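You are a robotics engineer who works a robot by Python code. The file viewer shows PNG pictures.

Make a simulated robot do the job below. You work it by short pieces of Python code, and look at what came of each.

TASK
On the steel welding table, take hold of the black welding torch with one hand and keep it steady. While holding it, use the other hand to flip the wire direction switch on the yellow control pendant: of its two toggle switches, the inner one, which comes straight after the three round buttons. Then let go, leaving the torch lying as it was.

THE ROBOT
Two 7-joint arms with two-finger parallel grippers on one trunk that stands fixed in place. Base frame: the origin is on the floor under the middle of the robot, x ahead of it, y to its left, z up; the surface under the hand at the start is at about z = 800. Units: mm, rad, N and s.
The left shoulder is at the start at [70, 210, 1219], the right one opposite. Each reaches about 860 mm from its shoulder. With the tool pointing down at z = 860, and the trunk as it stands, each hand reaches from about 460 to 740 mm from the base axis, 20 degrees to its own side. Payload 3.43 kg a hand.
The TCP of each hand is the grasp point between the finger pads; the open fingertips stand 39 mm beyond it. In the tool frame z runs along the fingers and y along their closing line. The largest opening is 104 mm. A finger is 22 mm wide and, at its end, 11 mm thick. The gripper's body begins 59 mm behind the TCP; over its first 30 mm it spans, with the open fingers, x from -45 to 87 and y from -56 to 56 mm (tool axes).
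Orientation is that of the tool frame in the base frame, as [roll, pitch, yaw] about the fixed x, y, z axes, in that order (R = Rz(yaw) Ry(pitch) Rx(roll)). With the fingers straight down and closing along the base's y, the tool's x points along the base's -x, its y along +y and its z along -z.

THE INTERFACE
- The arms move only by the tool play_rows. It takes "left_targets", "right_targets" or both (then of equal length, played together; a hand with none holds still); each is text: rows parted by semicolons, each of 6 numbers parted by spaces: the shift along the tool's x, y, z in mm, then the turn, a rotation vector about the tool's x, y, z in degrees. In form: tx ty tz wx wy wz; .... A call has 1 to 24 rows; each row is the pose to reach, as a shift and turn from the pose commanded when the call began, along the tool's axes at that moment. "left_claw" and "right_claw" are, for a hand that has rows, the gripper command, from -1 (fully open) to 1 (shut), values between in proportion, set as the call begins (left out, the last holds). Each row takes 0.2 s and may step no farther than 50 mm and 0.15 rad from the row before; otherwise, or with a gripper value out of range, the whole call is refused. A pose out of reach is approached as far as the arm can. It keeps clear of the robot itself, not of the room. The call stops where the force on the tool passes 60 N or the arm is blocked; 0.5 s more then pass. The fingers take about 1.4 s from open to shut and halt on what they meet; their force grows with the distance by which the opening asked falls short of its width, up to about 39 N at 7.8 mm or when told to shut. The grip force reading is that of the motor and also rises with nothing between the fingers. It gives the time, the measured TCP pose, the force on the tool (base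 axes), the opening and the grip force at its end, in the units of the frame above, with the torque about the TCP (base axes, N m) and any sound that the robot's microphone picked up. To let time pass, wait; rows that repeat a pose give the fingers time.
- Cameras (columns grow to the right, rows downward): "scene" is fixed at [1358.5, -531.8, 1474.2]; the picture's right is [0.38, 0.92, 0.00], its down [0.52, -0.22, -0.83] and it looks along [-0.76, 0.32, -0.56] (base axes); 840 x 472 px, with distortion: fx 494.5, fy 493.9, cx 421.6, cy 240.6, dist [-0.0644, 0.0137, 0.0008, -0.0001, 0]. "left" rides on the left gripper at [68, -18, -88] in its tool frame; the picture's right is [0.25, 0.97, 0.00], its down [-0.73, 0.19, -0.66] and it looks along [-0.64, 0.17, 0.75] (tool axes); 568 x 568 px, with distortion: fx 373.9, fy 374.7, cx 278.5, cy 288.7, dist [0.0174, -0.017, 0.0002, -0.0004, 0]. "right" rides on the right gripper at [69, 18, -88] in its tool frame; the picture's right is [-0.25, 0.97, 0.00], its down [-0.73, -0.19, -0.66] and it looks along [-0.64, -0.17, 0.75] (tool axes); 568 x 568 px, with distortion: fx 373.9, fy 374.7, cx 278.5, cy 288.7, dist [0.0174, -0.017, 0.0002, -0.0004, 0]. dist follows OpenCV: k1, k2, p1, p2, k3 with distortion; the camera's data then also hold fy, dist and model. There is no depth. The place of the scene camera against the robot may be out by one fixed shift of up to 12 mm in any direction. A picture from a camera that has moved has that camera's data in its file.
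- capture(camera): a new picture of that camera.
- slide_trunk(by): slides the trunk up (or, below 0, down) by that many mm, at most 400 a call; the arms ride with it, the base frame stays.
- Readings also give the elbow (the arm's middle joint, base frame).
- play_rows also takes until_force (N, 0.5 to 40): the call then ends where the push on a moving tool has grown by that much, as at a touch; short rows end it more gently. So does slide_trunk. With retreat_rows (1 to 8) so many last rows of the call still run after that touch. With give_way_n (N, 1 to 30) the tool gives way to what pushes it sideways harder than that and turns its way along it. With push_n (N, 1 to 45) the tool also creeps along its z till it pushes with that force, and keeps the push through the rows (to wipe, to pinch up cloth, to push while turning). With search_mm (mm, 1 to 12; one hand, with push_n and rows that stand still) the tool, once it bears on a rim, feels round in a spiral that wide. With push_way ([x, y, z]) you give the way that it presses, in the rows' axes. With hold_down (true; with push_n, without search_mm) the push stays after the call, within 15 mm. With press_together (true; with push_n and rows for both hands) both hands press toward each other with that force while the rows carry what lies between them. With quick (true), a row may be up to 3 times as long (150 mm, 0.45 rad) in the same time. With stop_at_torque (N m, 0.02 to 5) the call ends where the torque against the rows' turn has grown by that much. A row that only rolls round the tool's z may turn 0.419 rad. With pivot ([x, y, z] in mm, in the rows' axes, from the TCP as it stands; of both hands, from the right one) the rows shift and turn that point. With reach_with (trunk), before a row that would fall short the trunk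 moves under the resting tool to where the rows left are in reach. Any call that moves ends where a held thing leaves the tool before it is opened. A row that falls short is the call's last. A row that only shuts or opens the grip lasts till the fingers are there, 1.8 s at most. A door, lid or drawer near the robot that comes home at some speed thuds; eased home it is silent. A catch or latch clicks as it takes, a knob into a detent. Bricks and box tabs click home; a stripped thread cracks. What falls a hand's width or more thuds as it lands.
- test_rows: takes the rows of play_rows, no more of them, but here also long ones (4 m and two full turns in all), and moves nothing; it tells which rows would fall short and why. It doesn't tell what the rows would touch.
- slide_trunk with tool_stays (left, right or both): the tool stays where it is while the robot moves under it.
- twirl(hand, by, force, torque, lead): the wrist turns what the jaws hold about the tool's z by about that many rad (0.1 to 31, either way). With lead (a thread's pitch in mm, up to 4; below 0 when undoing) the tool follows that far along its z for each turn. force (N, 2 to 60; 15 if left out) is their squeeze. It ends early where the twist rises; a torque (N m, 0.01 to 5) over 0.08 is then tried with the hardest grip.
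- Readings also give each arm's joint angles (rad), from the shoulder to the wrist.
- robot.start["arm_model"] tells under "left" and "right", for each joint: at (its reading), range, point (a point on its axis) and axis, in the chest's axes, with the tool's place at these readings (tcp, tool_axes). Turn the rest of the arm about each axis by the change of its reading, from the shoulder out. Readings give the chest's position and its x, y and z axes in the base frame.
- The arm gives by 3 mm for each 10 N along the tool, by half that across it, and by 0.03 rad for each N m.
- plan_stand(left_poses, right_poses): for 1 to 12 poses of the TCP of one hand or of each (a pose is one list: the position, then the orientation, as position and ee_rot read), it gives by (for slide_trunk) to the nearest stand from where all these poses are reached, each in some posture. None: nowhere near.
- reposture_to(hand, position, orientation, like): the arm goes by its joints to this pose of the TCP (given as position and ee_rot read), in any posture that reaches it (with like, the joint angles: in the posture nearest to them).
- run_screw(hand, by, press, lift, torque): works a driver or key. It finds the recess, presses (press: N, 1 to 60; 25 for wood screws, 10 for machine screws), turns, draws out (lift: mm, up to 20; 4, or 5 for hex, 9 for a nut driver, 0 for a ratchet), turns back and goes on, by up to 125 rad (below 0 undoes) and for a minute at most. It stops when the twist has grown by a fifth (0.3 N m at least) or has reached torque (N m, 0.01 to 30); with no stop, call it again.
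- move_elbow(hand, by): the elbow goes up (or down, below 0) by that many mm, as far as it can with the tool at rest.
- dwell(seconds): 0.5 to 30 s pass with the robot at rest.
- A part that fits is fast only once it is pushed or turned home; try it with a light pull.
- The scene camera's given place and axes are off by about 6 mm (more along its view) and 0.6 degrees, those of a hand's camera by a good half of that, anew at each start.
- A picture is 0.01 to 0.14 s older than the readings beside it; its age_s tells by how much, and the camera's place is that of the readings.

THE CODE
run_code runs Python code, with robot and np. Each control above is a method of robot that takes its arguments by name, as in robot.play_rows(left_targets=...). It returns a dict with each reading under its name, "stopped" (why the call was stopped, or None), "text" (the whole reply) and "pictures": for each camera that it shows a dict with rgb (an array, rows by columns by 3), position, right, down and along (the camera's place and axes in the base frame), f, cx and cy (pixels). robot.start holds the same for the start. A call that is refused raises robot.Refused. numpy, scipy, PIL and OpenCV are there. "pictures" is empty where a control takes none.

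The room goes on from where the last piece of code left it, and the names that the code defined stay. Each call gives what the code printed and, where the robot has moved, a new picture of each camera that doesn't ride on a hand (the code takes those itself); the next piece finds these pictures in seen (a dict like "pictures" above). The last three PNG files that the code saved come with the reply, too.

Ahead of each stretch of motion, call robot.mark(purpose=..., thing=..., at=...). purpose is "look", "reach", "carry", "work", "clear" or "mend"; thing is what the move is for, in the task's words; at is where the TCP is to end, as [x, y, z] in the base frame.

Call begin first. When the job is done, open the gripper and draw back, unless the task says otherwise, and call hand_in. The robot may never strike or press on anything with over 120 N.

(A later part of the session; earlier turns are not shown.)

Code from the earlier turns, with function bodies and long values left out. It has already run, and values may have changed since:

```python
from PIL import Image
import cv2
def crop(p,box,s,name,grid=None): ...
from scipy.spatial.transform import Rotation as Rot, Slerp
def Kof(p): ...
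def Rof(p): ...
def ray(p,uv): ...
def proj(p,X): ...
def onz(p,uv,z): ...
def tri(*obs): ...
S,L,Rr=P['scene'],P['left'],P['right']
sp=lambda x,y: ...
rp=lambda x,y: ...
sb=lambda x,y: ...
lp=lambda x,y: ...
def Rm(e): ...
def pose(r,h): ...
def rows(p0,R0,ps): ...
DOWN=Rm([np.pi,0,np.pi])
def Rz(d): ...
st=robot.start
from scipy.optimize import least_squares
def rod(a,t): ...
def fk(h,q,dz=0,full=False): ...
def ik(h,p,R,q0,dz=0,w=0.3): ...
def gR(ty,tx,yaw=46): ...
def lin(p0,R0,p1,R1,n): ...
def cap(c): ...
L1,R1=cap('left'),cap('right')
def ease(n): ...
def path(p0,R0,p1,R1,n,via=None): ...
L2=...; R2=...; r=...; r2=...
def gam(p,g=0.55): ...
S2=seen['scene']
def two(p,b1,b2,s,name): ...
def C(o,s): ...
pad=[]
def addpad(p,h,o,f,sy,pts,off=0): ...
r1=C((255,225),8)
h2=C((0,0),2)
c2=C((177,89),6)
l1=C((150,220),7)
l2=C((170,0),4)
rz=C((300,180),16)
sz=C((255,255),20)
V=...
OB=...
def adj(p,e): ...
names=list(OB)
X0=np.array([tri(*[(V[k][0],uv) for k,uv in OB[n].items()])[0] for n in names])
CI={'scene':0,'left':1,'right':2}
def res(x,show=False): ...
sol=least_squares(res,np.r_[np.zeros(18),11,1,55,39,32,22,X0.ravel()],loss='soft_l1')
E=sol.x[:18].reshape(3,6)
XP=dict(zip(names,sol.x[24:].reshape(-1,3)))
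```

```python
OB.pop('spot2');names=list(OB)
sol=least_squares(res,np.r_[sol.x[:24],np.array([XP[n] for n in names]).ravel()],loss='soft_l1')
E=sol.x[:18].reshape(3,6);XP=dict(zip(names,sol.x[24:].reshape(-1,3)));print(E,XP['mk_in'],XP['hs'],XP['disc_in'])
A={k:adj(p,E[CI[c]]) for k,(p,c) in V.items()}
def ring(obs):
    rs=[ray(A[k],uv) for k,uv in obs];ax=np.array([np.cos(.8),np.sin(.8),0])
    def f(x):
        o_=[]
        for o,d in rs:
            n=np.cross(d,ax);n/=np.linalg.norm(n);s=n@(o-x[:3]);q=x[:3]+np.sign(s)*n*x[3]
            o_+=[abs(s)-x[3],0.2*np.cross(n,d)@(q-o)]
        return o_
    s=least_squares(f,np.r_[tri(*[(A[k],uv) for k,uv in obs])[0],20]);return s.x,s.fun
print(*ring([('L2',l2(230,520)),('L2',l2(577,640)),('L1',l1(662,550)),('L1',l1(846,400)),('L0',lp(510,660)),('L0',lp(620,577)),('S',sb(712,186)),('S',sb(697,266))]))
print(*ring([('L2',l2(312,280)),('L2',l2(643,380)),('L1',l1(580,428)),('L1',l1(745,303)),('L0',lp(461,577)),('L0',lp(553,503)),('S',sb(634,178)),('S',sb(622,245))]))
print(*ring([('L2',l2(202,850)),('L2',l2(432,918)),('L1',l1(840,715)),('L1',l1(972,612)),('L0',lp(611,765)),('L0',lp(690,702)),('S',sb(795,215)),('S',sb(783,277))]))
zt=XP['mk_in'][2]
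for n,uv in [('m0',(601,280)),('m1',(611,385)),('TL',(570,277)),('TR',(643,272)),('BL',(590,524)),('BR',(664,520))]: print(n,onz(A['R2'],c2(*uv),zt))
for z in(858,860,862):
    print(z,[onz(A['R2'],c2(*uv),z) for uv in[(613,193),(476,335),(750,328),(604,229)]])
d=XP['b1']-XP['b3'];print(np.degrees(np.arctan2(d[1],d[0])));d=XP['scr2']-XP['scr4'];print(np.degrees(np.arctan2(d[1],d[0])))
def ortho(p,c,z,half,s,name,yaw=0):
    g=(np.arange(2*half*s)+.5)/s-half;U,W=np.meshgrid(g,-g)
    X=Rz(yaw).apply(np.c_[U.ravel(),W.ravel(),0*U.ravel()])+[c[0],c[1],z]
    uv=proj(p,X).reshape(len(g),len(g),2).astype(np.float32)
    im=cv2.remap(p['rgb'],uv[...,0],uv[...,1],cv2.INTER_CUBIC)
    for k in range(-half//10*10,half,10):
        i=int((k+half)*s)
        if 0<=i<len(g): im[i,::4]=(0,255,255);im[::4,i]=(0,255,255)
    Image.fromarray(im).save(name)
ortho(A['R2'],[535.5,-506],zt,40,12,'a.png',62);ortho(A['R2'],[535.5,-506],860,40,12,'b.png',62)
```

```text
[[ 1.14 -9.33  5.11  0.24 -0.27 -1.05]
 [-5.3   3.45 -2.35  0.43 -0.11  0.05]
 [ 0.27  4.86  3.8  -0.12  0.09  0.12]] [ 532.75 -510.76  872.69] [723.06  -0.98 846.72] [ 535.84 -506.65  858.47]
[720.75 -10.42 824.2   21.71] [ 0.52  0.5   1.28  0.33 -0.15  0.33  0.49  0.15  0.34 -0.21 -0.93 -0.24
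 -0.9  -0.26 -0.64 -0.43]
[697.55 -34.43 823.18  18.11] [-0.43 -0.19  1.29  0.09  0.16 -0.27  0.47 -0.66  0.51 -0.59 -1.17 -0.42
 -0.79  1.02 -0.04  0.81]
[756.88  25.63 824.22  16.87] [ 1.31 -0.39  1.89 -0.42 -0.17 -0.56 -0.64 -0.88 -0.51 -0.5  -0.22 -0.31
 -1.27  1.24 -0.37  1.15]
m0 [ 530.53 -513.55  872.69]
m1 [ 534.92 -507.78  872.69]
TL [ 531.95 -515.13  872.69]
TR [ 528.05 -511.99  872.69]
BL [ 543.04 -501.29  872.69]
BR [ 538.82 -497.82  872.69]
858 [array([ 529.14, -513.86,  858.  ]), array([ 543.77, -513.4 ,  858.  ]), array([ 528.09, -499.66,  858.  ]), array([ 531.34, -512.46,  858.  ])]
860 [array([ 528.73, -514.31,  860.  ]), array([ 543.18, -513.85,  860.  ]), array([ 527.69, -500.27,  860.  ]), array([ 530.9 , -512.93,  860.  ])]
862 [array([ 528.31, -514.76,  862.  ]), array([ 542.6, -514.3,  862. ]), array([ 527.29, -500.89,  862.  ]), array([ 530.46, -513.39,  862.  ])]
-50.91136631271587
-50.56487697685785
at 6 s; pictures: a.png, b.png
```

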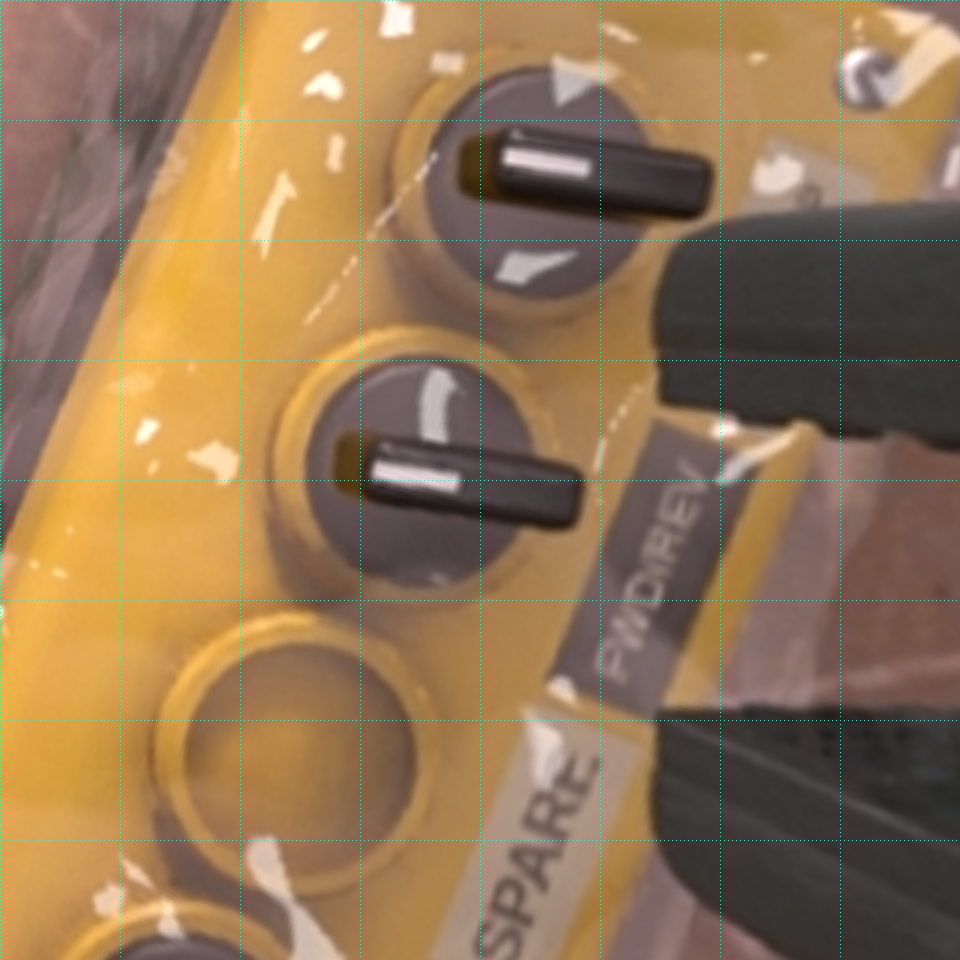

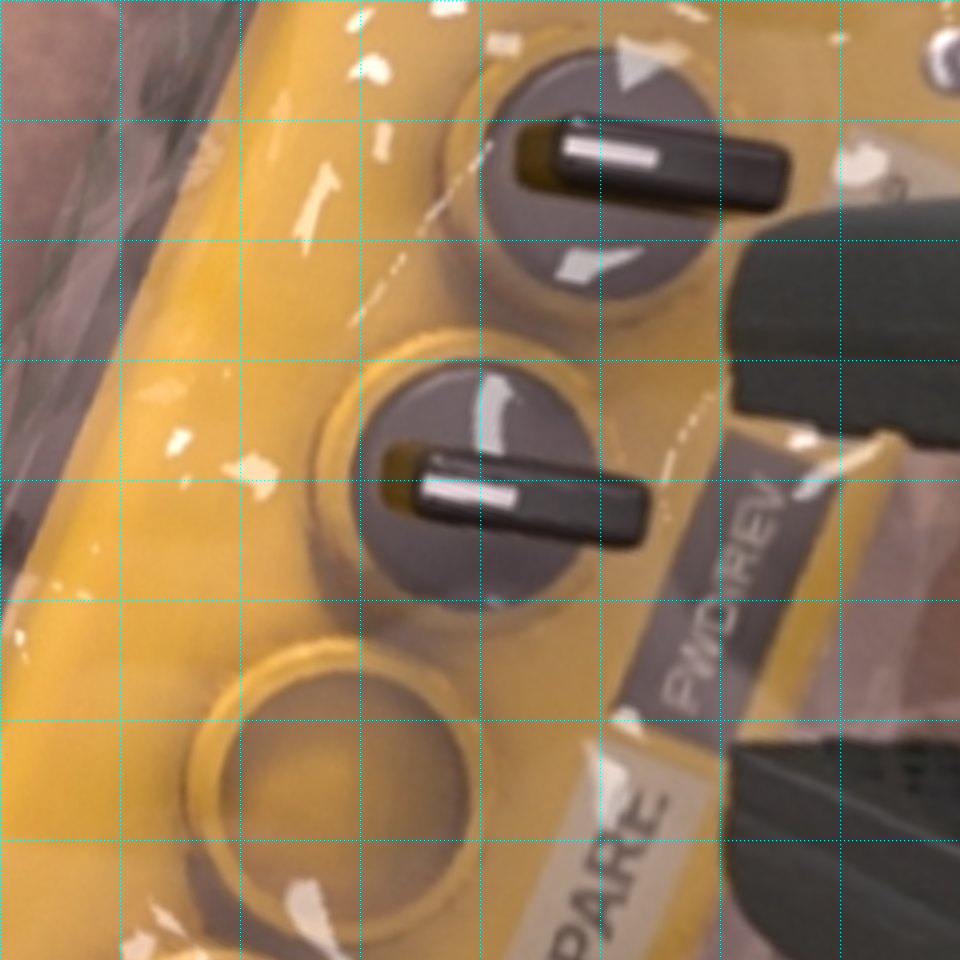

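```python
from PIL import ImageDraw
def overlay(p,c,half,segs,size=500,g=.7):
    u=np.round(proj(p,c)[0]).astype(int);box=(u[0]-half,u[1]-half,u[0]+half,u[1]+half)
    im=Image.fromarray(gam(p,g)['rgb']).crop(box).resize((size,size),Image.LANCZOS);s=size/(2*half);d=ImageDraw.Draw(im)
    for sg,col in segs:
        uv=(proj(p,np.array(sg))-box[:2]+.5)*s;d.line([tuple(v) for v in uv],fill=col)
    return np.array(im)
def finsegs(c,ang,z0=860,z1=872.5,hl=9,hw=2.8):
    Q=Rz(ang).apply([[hl,hw,0],[hl,-hw,0],[-hl,-hw,0],[-hl,hw,0],[hl,hw,0]])+[c[0],c[1],0]
    t=np.linspace(0,2*np.pi,40)
    return [(Q+[0,0,z1],'cyan'),(Q+[0,0,z0],'red'),(np.c_[c[0]+10.4*np.cos(t),c[1]+10.4*np.sin(t),z0+0*t],'lime')]
sg=finsegs([535.5,-507.1],53)+finsegs([517.3,-485.2],53)
A['S2']=adj(S2,E[0])
c=[528,-498,864]
def grid4(sg): return np.vstack([np.hstack([overlay(A['R0'],c,22,sg),overlay(A['R1'],c,26,sg)]),np.hstack([overlay(A['S2'],c,15,sg),overlay(A['R2'],c,65,sg)])])
Image.fromarray(grid4(sg)).save('a.png');Image.fromarray(grid4([])).save('b.png')
```

```text
at 6 s; pictures: a.png, b.png
```

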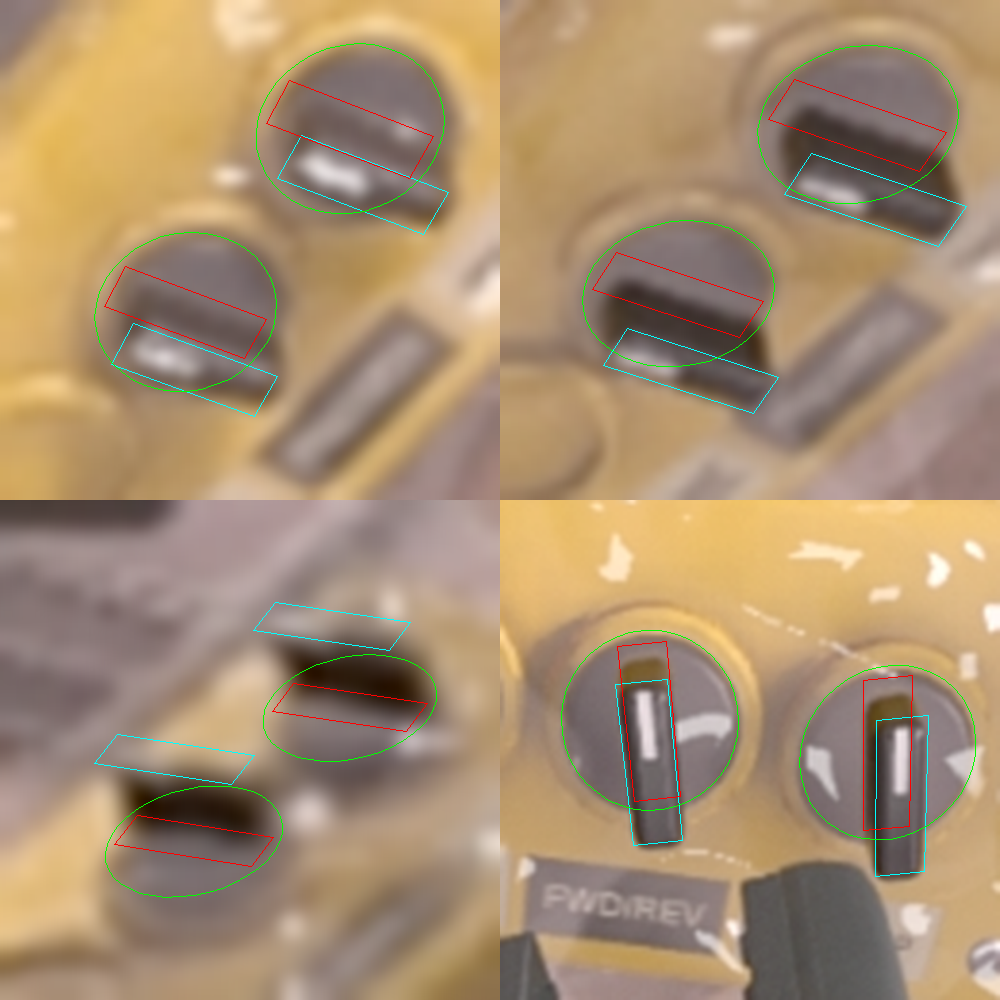

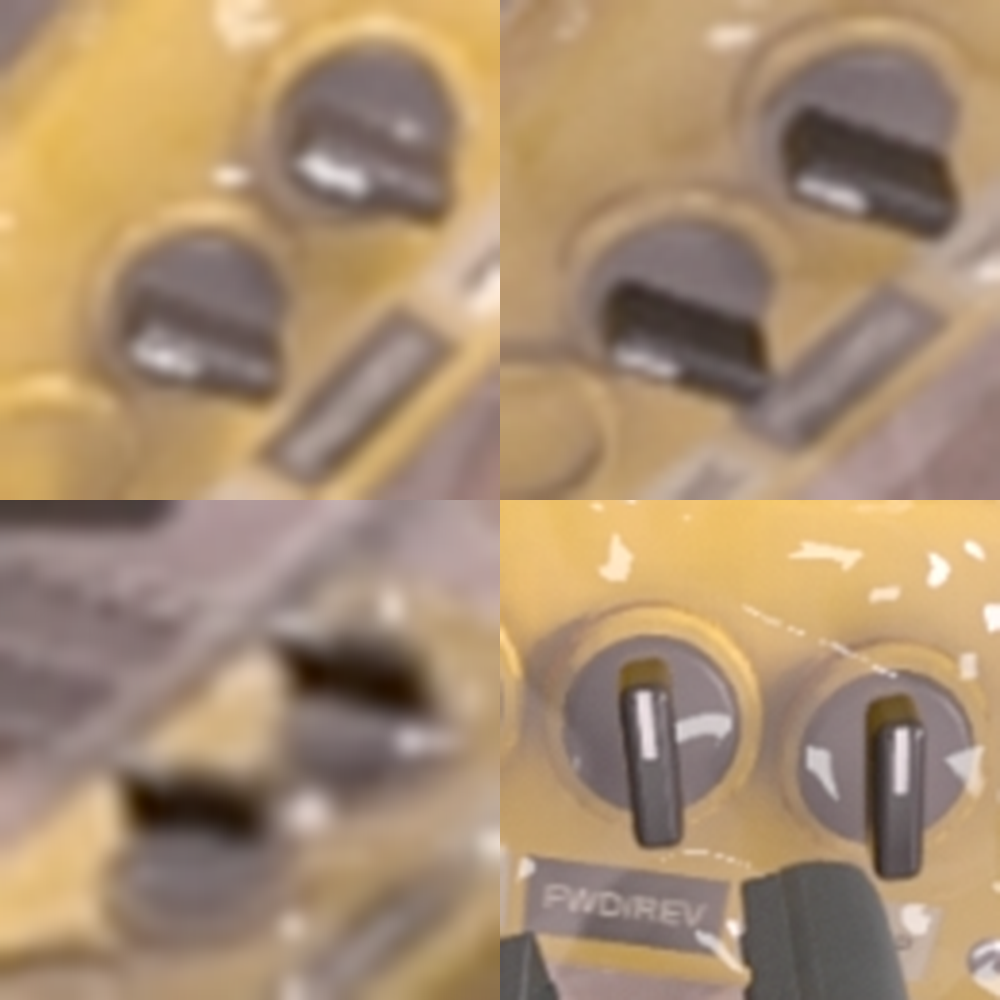

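```python
HC=np.array([720.6,-10.3,824.2])
pl,Rl=pose(r,'left');RL=gR(-15,10,45.4);zL=RL.apply([0,0,1]);gL=HC-21.5*zL
a=rows(pl,Rl,path(pl,Rl,gL,RL,6,via=gL-50*zL))
t=robot.test_rows(left_targets=a)['text'];print(t,gL)
if 'every row' in t:
    robot.mark(purpose='reach',thing='black welding torch',at=[float(v) for v in gL])
    r=robot.play_rows(left_targets=a);print(r['text'])
    L3=cap('left');A['L3']=adj(L3,E[1]);pl,Rl=pose(r,'left');print('handle in tool',Rl.inv().apply(HC-pl))
    crop(gam(L3,.7),(0,0,568,450),2,'a.png',20);print(proj(A['L3'],XP['hs']),proj(A['L3'],XP['s4']))
```

```text
left hand would fall short: row 5, 6 (row 5: joint 2, 3 at its end (1 is at the shoulder); short by 7.0 mm and 0.0 rad; another posture of the arm reaches the last pose; with reach_with the robot looks for a place from which the rows are in reach) [714.13 -11.73 844.65]
at 6 s; pictures: scene
```

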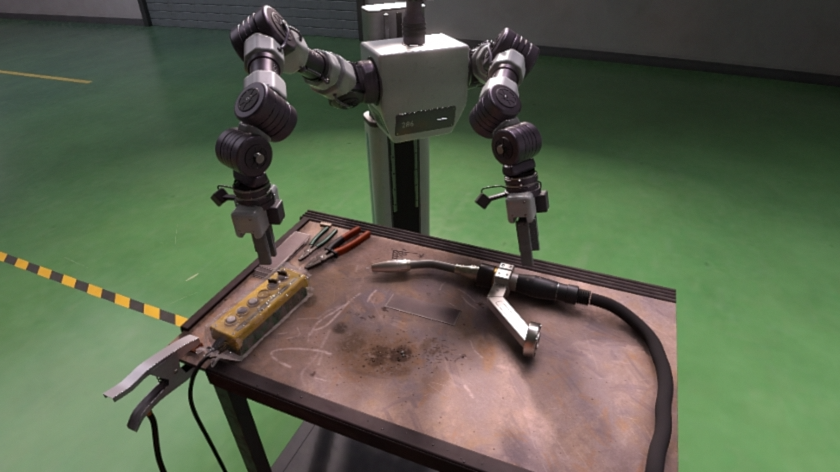

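```python
axT=np.array([np.cos(np.radians(45.4)),np.sin(np.radians(45.4)),0])
for ty,tx in [(-15,12),(-15,13),(-15,14),(-18,12),(-18,13),(-12,14),(-15,15)]:
    R=gR(ty,tx,45.4);z=R.apply([0,0,1]);g=HC-21.5*z-2*axT
    out=[robot.test_rows(left_targets=rows(pl,Rl,path(pl,Rl,g+ex,R,6,via=g-50*z)))['text'][:22] for ex in (np.zeros(3),np.array([6,-3,0]))]
    low=min((g+R.apply([sx*10.6,36.2,30.4]))[2] for sx in(1,-1))
    print(ty,tx,out,round(low,1),ik('left',g,R,np.array(r['left_joint angles']),-130))
```

```text
-15 12 ['every row is in reach', 'left hand would fall s'] 805.6 (array([ 1.74, -0.34, -2.57,  0.54, -0.87,  0.64, -2.7 ]), np.float64(0.0018840948035272066))
-15 13 ['every row is in reach', 'every row is in reach'] 805.0 (array([ 1.78, -0.31, -2.56,  0.64, -0.82,  0.59, -2.64]), np.float64(0.0006008859829630876))
-15 14 ['every row is in reach', 'every row is in reach'] 804.4 (array([ 1.79, -0.29, -2.52,  0.68, -0.82,  0.54, -2.64]), np.float64(0.00033172481930112015))
-18 12 ['every row is in reach', 'every row is in reach'] 805.2 (array([ 1.76, -0.35, -2.57,  0.59, -0.88,  0.57, -2.67]), np.float64(0.0011411933162132732))
-18 13 ['every row is in reach', 'every row is in reach'] 804.6 (array([ 1.78, -0.33, -2.55,  0.67, -0.85,  0.53, -2.62]), np.float64(0.000430726442820423))
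-12 14 ['every row is in reach', 'every row is in reach'] 804.9 (array([ 1.78, -0.28, -2.52,  0.65, -0.8 ,  0.61, -2.65]), np.float64(0.000518933908933612))
-15 15 ['every row is in reach', 'every row is in reach'] 803.9 (array([ 1.8 , -0.27, -2.48,  0.73, -0.82,  0.49, -2.63]), np.float64(0.00014465168783728367))
at 6 s; pictures: scene
```

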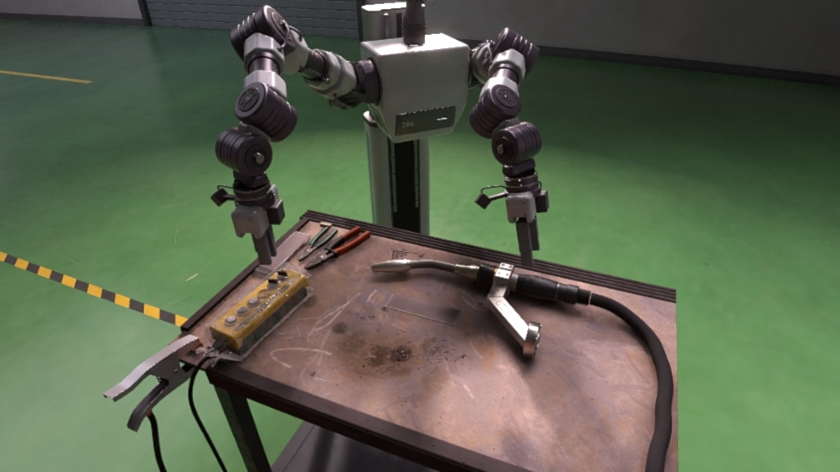

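```python
RL=gR(-15,13,45.4);zL=RL.apply([0,0,1]);gL=HC-21.5*zL-2*axT
a=rows(pl,Rl,path(pl,Rl,gL,RL,6,via=gL-50*zL))
robot.mark(purpose='reach',thing='black welding torch',at=[float(v) for v in gL])
r=robot.play_rows(left_targets=a,left_claw=1-2*57/104);print(r['text'])
L3=cap('left');A['L3']=adj(L3,E[1]);pl,Rl=pose(r,'left');print(gL,'handle in tool',Rl.inv().apply(HC-pl))
crop(gam(L3,.7),(0,0,568,450),2,'a.png',20);print(proj(A['L3'],XP['hs']),proj(A['L3'],XP['s4']))
```

```text
clock: 7.3
left_position: [710.6, -14.9, 845.6]
left_ee_rot: [-2.904, 0.249, -2.29]
left_force: [0.4, 1.1, 0.0]
left_wrist_torque: [0.01, 0.02, 0.0]
left_opening: 56.8
left_grip_force: 0.0
left_joint angles: [1.805, -0.288, -2.51, 0.707, -0.831, 0.546, -2.63]
left_elbow: [404.3, 90.6, 1141.7]
right_position: [537.0, -503.1, 941.9]
right_ee_rot: [-3.141, 0.001, -2.064]
right_force: [0.7, 0.6, -1.0]
right_wrist_torque: [0.0, 0.02, 0.01]
right_opening: 15.8
right_grip_force: 0.2
right_joint angles: [-0.792, 2.51, 0.138, 1.25, -0.855, 0.834, 0.972]
right_elbow: [295.8, -416.2, 1271.2]
left joints allow a turn about the tool's z of: [0.349, -5.934]
trunk travel left (down, up): [-584.0, 356.0]
chest position: [6.5, -2.8, 1088.4]
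chest axes: [[1.0, 0.0, -0.0049], [0.0, 1.0, 0.0022], [0.0049, -0.0022, 1.0]]
[711.96 -12.41 844.44] handle in tool [-4.46  1.1  23.62]
[[281.04 295.85]] [[408.46 151.6 ]]
at 7 s; pictures: scene, a.png
```

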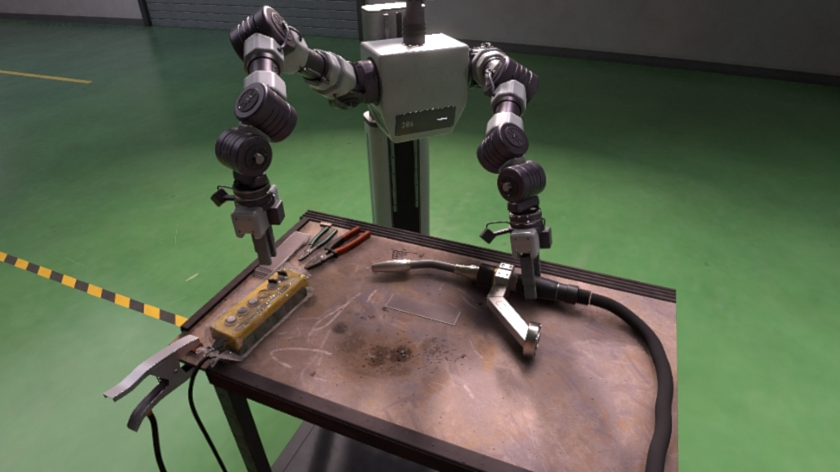

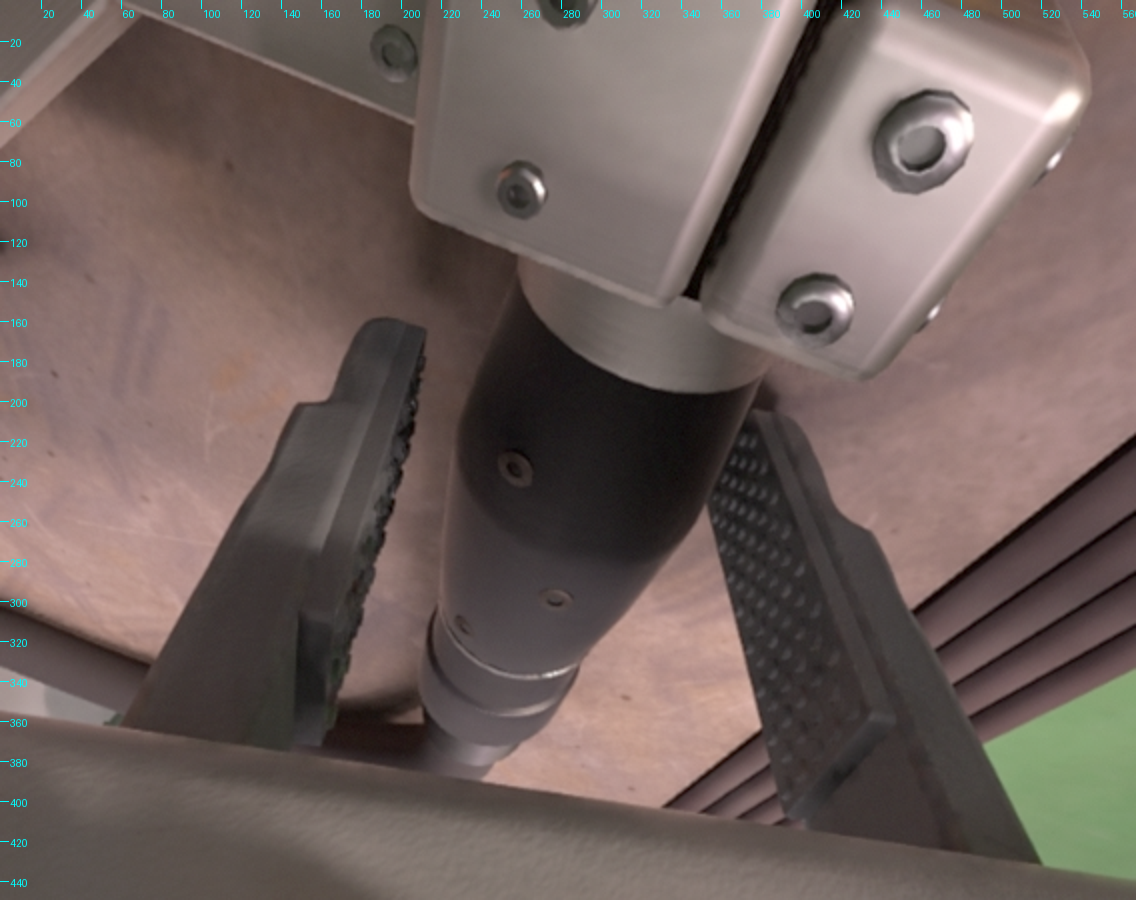

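```python
robot.mark(purpose='reach',thing='black welding torch',at=[float(v) for v in pl+Rl.apply([-1,0.4,2.5])])
r=robot.play_rows(left_targets='-1 0.4 2.5 0 0 0; -1 0.4 2.5 0 0 0; -1 0.4 2.5 0 0 0',left_claw=1-2*35/104);print(r['text'])
L4=cap('left');A['L4']=adj(L4,E[1]);pl,Rl=pose(r,'left');print('handle in tool',Rl.inv().apply(HC-pl))
crop(gam(L4,.7),(0,0,568,450),2,'a.png',20);print(proj(A['L4'],XP['hs']),proj(A['L4'],XP['s4']))
```

```text
clock: 7.9
left_position: [712.2, -13.3, 844.1]
left_ee_rot: [-2.909, 0.252, -2.293]
left_force: [-3.3, 1.3, 0.0]
left_mean force: [-1.07, 1.79, -0.12]
left_wrist_torque: [0.1, 0.01, -0.03]
left_opening: 44.7
left_grip_force: 21.7
left_joint angles: [1.792, -0.297, -2.529, 0.681, -0.827, 0.565, -2.635]
left_elbow: [406.4, 91.3, 1137.1]
right_position: [537.0, -502.9, 941.9]
right_ee_rot: [-3.141, 0.001, -2.064]
right_force: [-0.7, -0.5, 0.3]
right_mean force: [0.02, 0.05, 0.21]
right_wrist_torque: [-0.05, -0.03, 0.01]
right_opening: 15.8
right_grip_force: 0.2
right_joint angles: [-0.792, 2.51, 0.138, 1.248, -0.855, 0.834, 0.972]
right_elbow: [295.8, -416.2, 1271.2]
left joints allow a turn about the tool's z of: [0.349, -5.934]
trunk travel left (down, up): [-584.0, 356.0]
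chest position: [6.3, -2.6, 1088.3]
chest axes: [[1.0, 0.0001, -0.0047], [-0.0001, 1.0, 0.002], [0.0047, -0.002, 1.0]]
handle in tool [-2.6   0.69 21.64]
[[276.69 298.46]] [[405.1  151.28]]
at 8 s; pictures: scene, a.png
```

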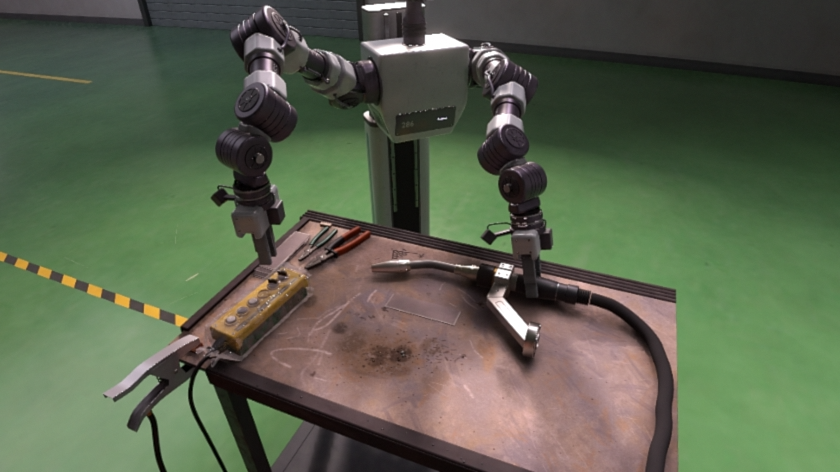

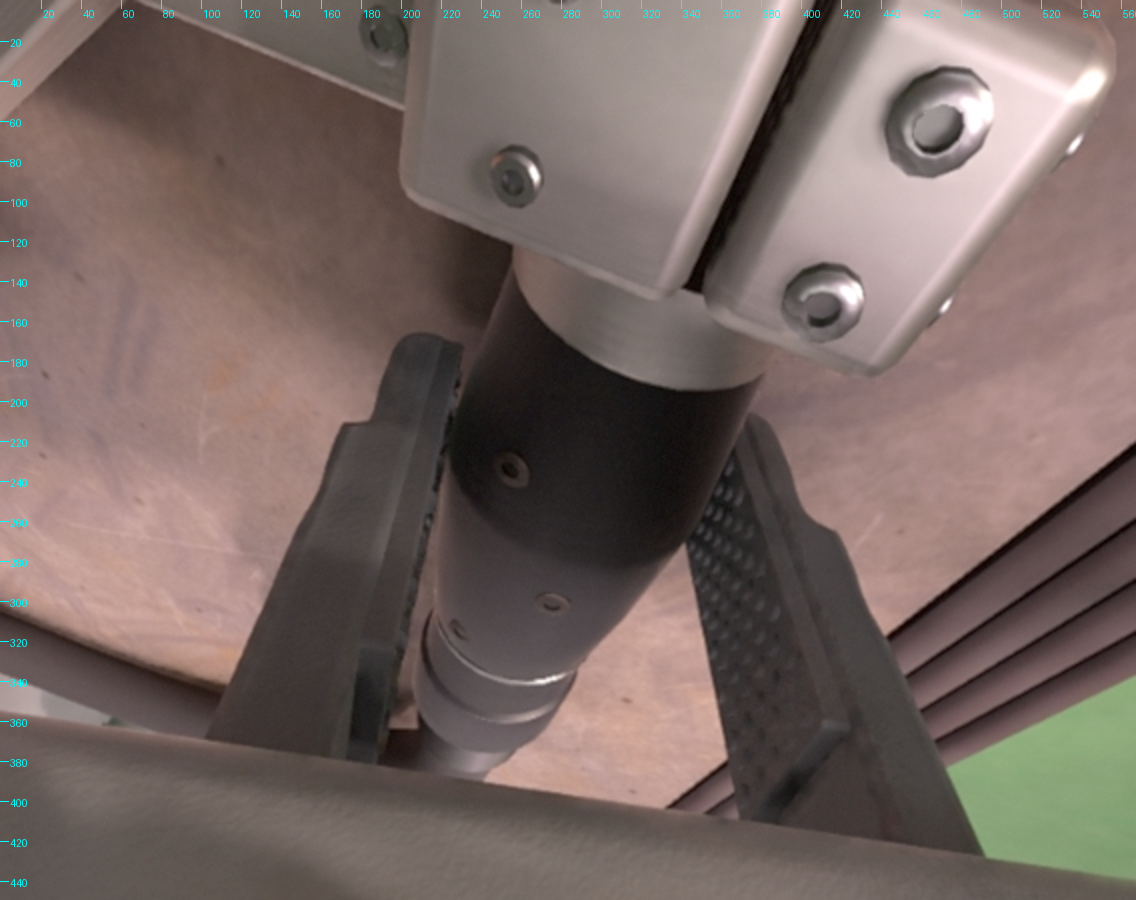

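```python
FC=np.array([535.6,-507.0]);RS=Rz(53)*DOWN
pr,RR=pose(r,'right');g=np.r_[FC+[-.5,0],889.5]
b=rows(pr,RR,path(pr,RR,g,RS,6,via=g+[0,0,30]))
t=robot.test_rows(right_targets=b+'; '+rows(pr,RR,[(g,Rz(-45)*RS)]))['text'];print(t)
if 'every row' in t:
    robot.mark(purpose='reach',thing='wire direction switch',at=[float(v) for v in g])
    r=robot.play_rows(right_targets=b);print(r['text'])
    R3=cap('right');A['R3']=adj(R3,E[2]);r3=r
    sg=finsegs(FC,53,863)+finsegs([517.3,-485.2],53,863)
    Image.fromarray(overlay(A['R3'],np.r_[FC,868],110,sg,1000)).save('a.png')
```

```text
every row is in reach
clock: 9.5
left_position: [712.2, -13.4, 844.3]
left_ee_rot: [-2.912, 0.25, -2.294]
left_force: [-2.9, 2.0, 0.3]
left_wrist_torque: [0.09, 0.22, -0.08]
left_opening: 44.7
left_grip_force: 34.5
left_joint angles: [1.792, -0.298, -2.532, 0.677, -0.827, 0.571, -2.637]
left_elbow: [401.1, 88.0, 1134.4]
right_position: [535.8, -508.1, 889.0]
right_ee_rot: [3.139, 0.0, -2.207]
right_force: [0.9, 0.3, 0.3]
right_wrist_torque: [0.0, -0.01, -0.01]
right_opening: 15.8
right_grip_force: 0.0
right_joint angles: [-0.892, 2.445, 0.211, 1.265, -0.836, 0.721, 1.129]
right_elbow: [305.0, -432.5, 1239.7]
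right joints allow a turn about the tool's z of: [2.269, -4.363]
trunk travel left (down, up): [-584.0, 356.0]
chest position: [6.4, -2.8, 1088.4]
chest axes: [[1.0, 0.0, -0.0048], [0.0, 1.0, 0.0022], [0.0048, -0.0022, 1.0]]
at 10 s; pictures: scene, a.png
```

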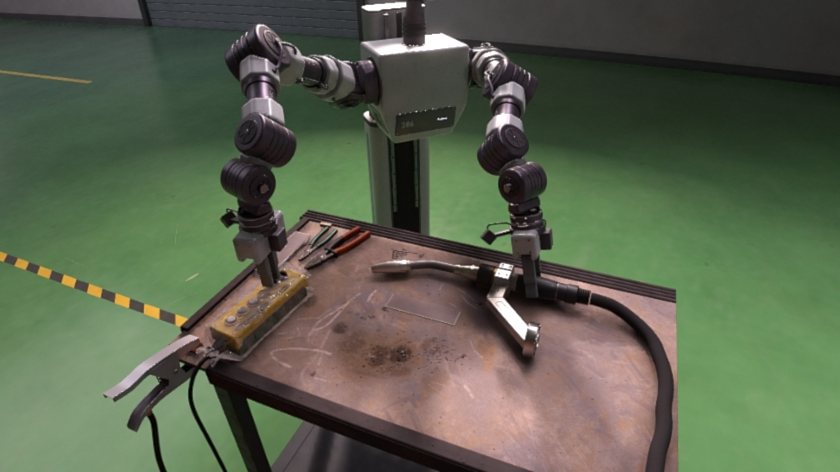

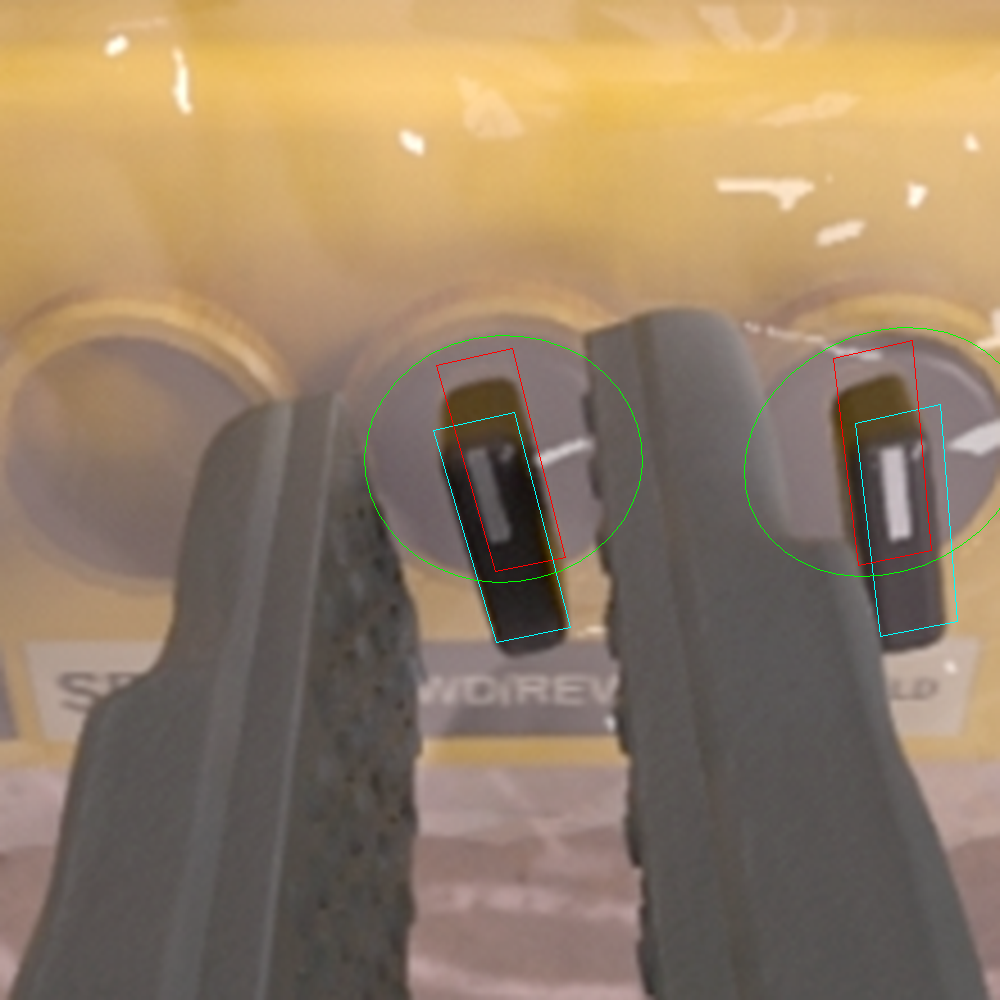

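```python
u=np.round(proj(A['R3'],np.r_[FC,868])[0]).astype(int);c3=C(u-110,1000/220)
V['R3']=(R3,'right')
OB['mk_in']['R3']=c3(490,496);OB['mk_out']['R3']=c3(895,493)
OB['fend']=dict(R2=c2(627,524),R3=c3(537,651),R1=r1(686,549))
OB['lblTR']=dict(R2=c2(425,537),R3=c3(363,641)) if False else dict(R2=c2(77,490),R3=c3(25,642))
names=list(OB)
X0=np.array([XP[n] if n in XP else tri(*[(A[k],uv) for k,uv in OB[n].items()])[0] for n in names])
sol=least_squares(res,np.r_[sol.x[:24],X0.ravel()],loss='soft_l1')
E=sol.x[:18].reshape(3,6);XP=dict(zip(names,sol.x[24:].reshape(-1,3)));print(E,sol.x[18:24])
A.update({k:adj(p,E[CI[c]]) for k,(p,c) in V.items()})
for n in('mk_in','mk_out','fend','lblTR','scr3'): print(n,XP[n],{k:proj(A[k],XP[n])[0]-uv for k,uv in OB[n].items()})
pr,RR=pose(r,'right')
for zt in(872.5,874,875):
    a_,b_=onz(A['R3'],c3(479,440),zt),onz(A['R3'],c3(537,651),zt);m=(a_+b_)/2
    print(zt,m,RR.inv().apply(m-pr),np.degrees(np.arctan2(*(b_-a_)[[1,0]])))
ortho(A['R3'],FC,861,30,16,'a.png',53)
```

```text
[[  0.29 -10.33   5.24   0.27  -0.31  -1.06]
 [ -5.28   3.34  -2.26   0.46  -0.1    0.05]
 [  0.23   4.5    3.85   0.04   0.07   0.16]] [10.57  1.17 69.68 39.04 31.96 23.14]
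mk_in [ 532.83 -510.67  874.38] {'S': array([-0.32, -0.71]), 'R0': array([-0.51, -0.13]), 'R1': array([0.86, 0.2 ]), 'R2': array([-0.08,  1.52]), 'R3': array([-0.04, -0.81])}
mk_out [ 515.32 -489.06  873.93] {'S': array([-0.27, -0.28]), 'R0': array([-0.59,  0.12]), 'R1': array([0.52, 0.17]), 'R2': array([-1.28,  1.41]), 'R3': array([ 0.47, -1.01])}
fend [ 540.28 -500.24  875.5 ] {'R2': array([0.16, 0.04]), 'R3': array([-0.12, -0.28]), 'R1': array([0.8 , 1.43])}
lblTR [ 575.41 -526.21  859.23] {'R2': array([0.2 , 0.13]), 'R3': array([-0.18, -0.09])}
scr3 [ 490.55 -479.96  856.46] {'R0': array([-1.  ,  0.07]), 'R1': array([ 0.37, -0.1 ]), 'R2': array([0.01, 0.04])}
872.5 [ 536.48 -505.88  872.5 ] [-2.19  0.73 16.5 ] 52.825934501680024
874 [ 535.75 -506.51  874.  ] [-1.25  0.95 15.  ] 52.825934501680265
875 [ 535.27 -506.92  875.  ] [-0.63  1.09 14.  ] 52.82593450167992
at 10 s; pictures: a.png
```

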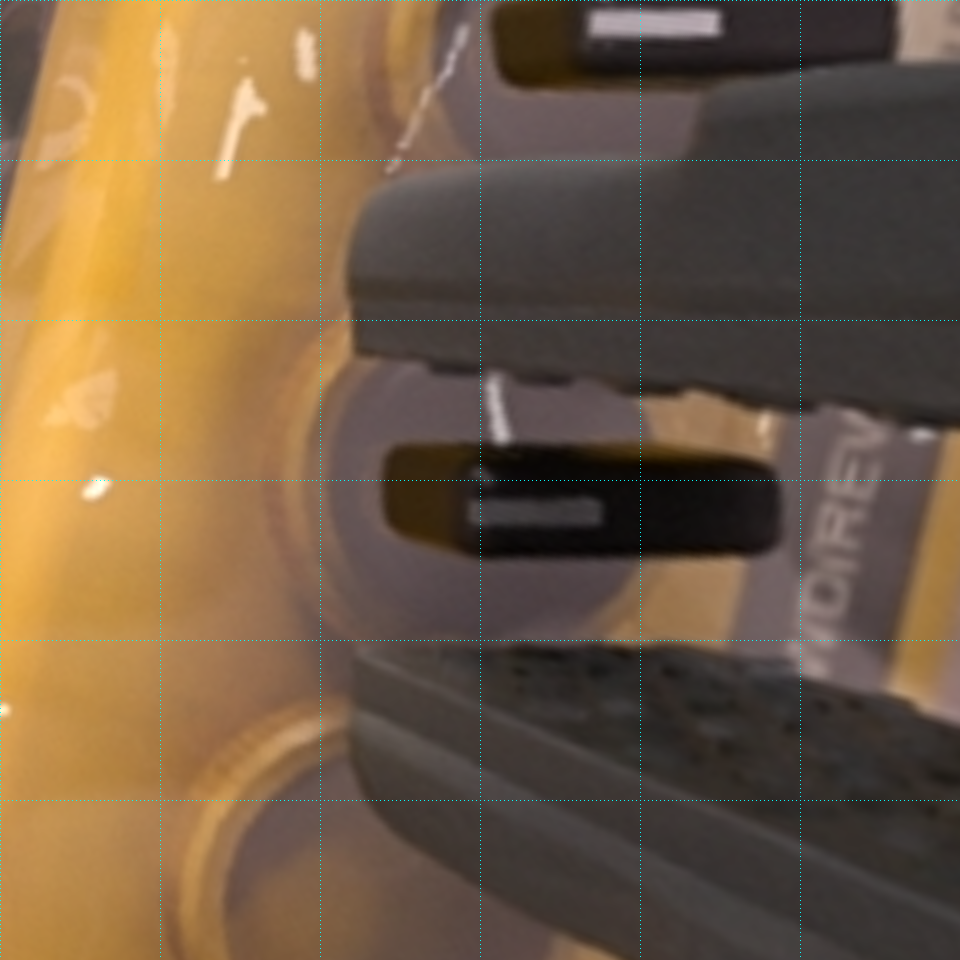

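```python
robot.mark(purpose='reach',thing='wire direction switch',at=[float(v) for v in pr+RR.apply([-1,1,.5])])
r=robot.play_rows(right_targets='-1 1 0.5 0 0 0; -1 1 0.5 0 0 0; -1 1 0.5 0 0 0',right_claw=0.96);print(r['text'])
R4=cap('right');A['R4']=adj(R4,E[2])
Image.fromarray(overlay(A['R4'],np.r_[FC,868],110,[],1000)).save('a.png')
```

```text
clock: 10.6
left_position: [712.2, -13.4, 844.2]
left_ee_rot: [-2.909, 0.252, -2.292]
left_force: [0.5, 0.6, 0.4]
left_mean force: [-1.89, 1.89, 0.33]
left_wrist_torque: [0.19, 0.02, -0.07]
left_opening: 44.7
left_grip_force: 34.3
left_joint angles: [1.792, -0.298, -2.532, 0.677, -0.827, 0.571, -2.637]
left_elbow: [401.1, 88.0, 1134.4]
right_position: [535.7, -507.7, 889.0]
right_ee_rot: [3.136, -0.002, -2.208]
right_force: [-2.4, 1.5, -0.1]
right_mean force: [-0.46, -0.22, 0.1]
right_wrist_torque: [-0.05, 0.02, -0.06]
right_opening: 5.9
right_grip_force: 30.5
right_joint angles: [-0.894, 2.445, 0.211, 1.262, -0.836, 0.726, 1.129]
right_elbow: [305.5, -431.6, 1238.2]
right joints allow a turn about the tool's z of: [2.269, -4.363]
trunk travel left (down, up): [-584.0, 356.0]
chest position: [6.4, -2.7, 1088.3]
chest axes: [[1.0, 0.0, -0.0048], [0.0, 1.0, 0.0021], [0.0048, -0.0021, 1.0]]
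at 11 s; pictures: scene, a.png
```

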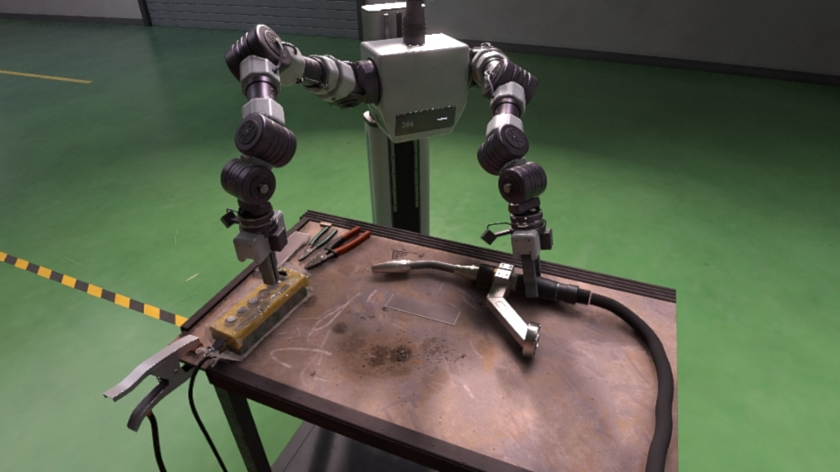

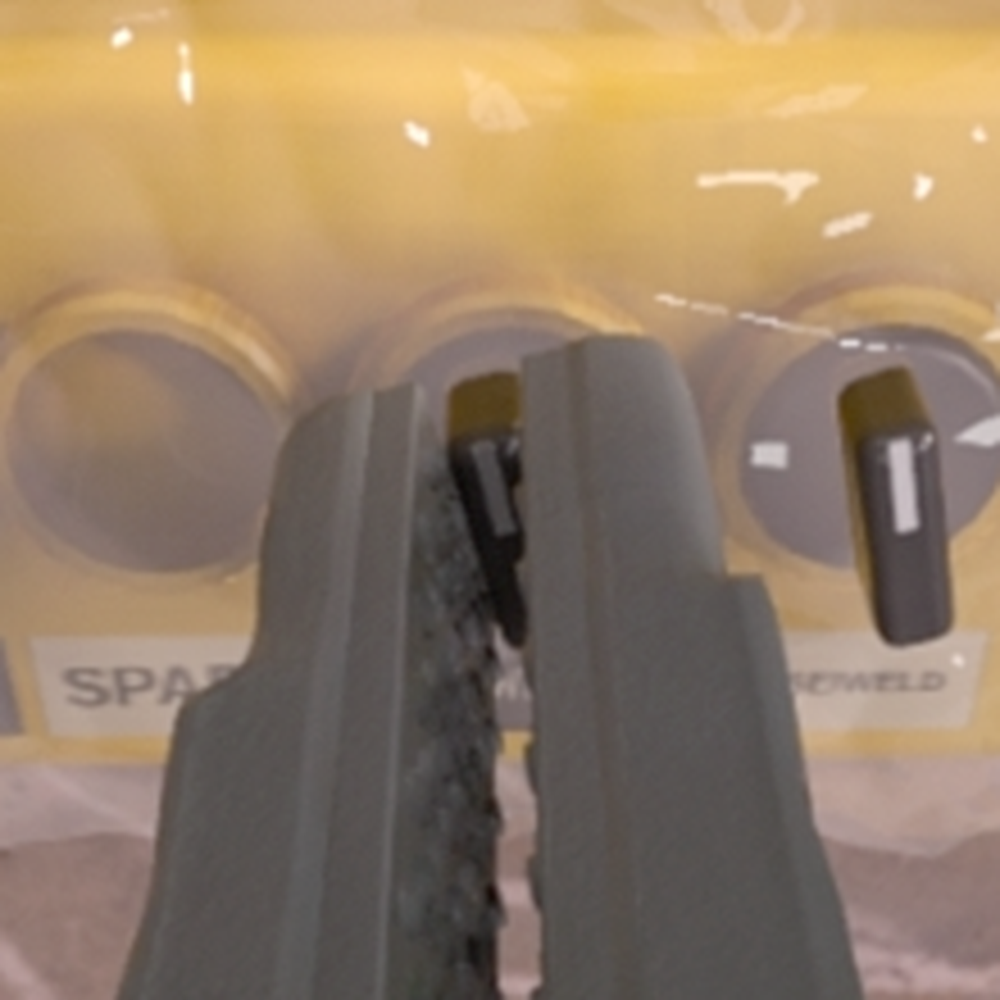

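```python
pr,RR=pose(r,'right')
robot.mark(purpose='work',thing='wire direction switch',at=[float(v) for v in pr])
r=robot.play_rows(right_targets='; '.join('0 0 0 0 0 %.1f'%a for a in (2.5,5,7.5,10)),stop_at_torque=0.25);print(r['text'])
R5=cap('right');A['R5']=adj(R5,E[2])
ortho(A['R4'],FC,858,60,8,'a.png',39.3+90);ortho(A['R5'],FC,858,60,8,'b.png',39.3+90)
```

```text
clock: 12.2
left_position: [712.2, -13.5, 844.3]
left_ee_rot: [-2.909, 0.252, -2.292]
left_force: [-1.9, 2.0, 0.1]
left_wrist_torque: [0.17, 0.25, -0.02]
left_opening: 44.7
left_grip_force: 34.5
left_joint angles: [1.792, -0.298, -2.532, 0.677, -0.827, 0.569, -2.637]
left_elbow: [401.1, 88.0, 1134.4]
right_position: [534.9, -507.3, 888.7]
right_ee_rot: [-3.14, 0.0, -2.387]
right_force: [0.3, -0.2, -0.4]
right_wrist_torque: [0.01, -0.03, -0.04]
right_opening: 5.9
right_grip_force: 38.6
right_joint angles: [-0.895, 2.426, 0.255, 1.269, -0.885, 0.695, 1.286]
right_elbow: [300.5, -437.6, 1240.6]
right joints allow a turn about the tool's z of: [1.92, -4.538]
trunk travel left (down, up): [-584.0, 356.0]
chest position: [6.5, -3.0, 1088.4]
chest axes: [[1.0, 0.0, -0.0049], [0.0, 1.0, 0.0024], [0.0049, -0.0024, 1.0]]
at 12 s; pictures: scene, a.png, b.png
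```

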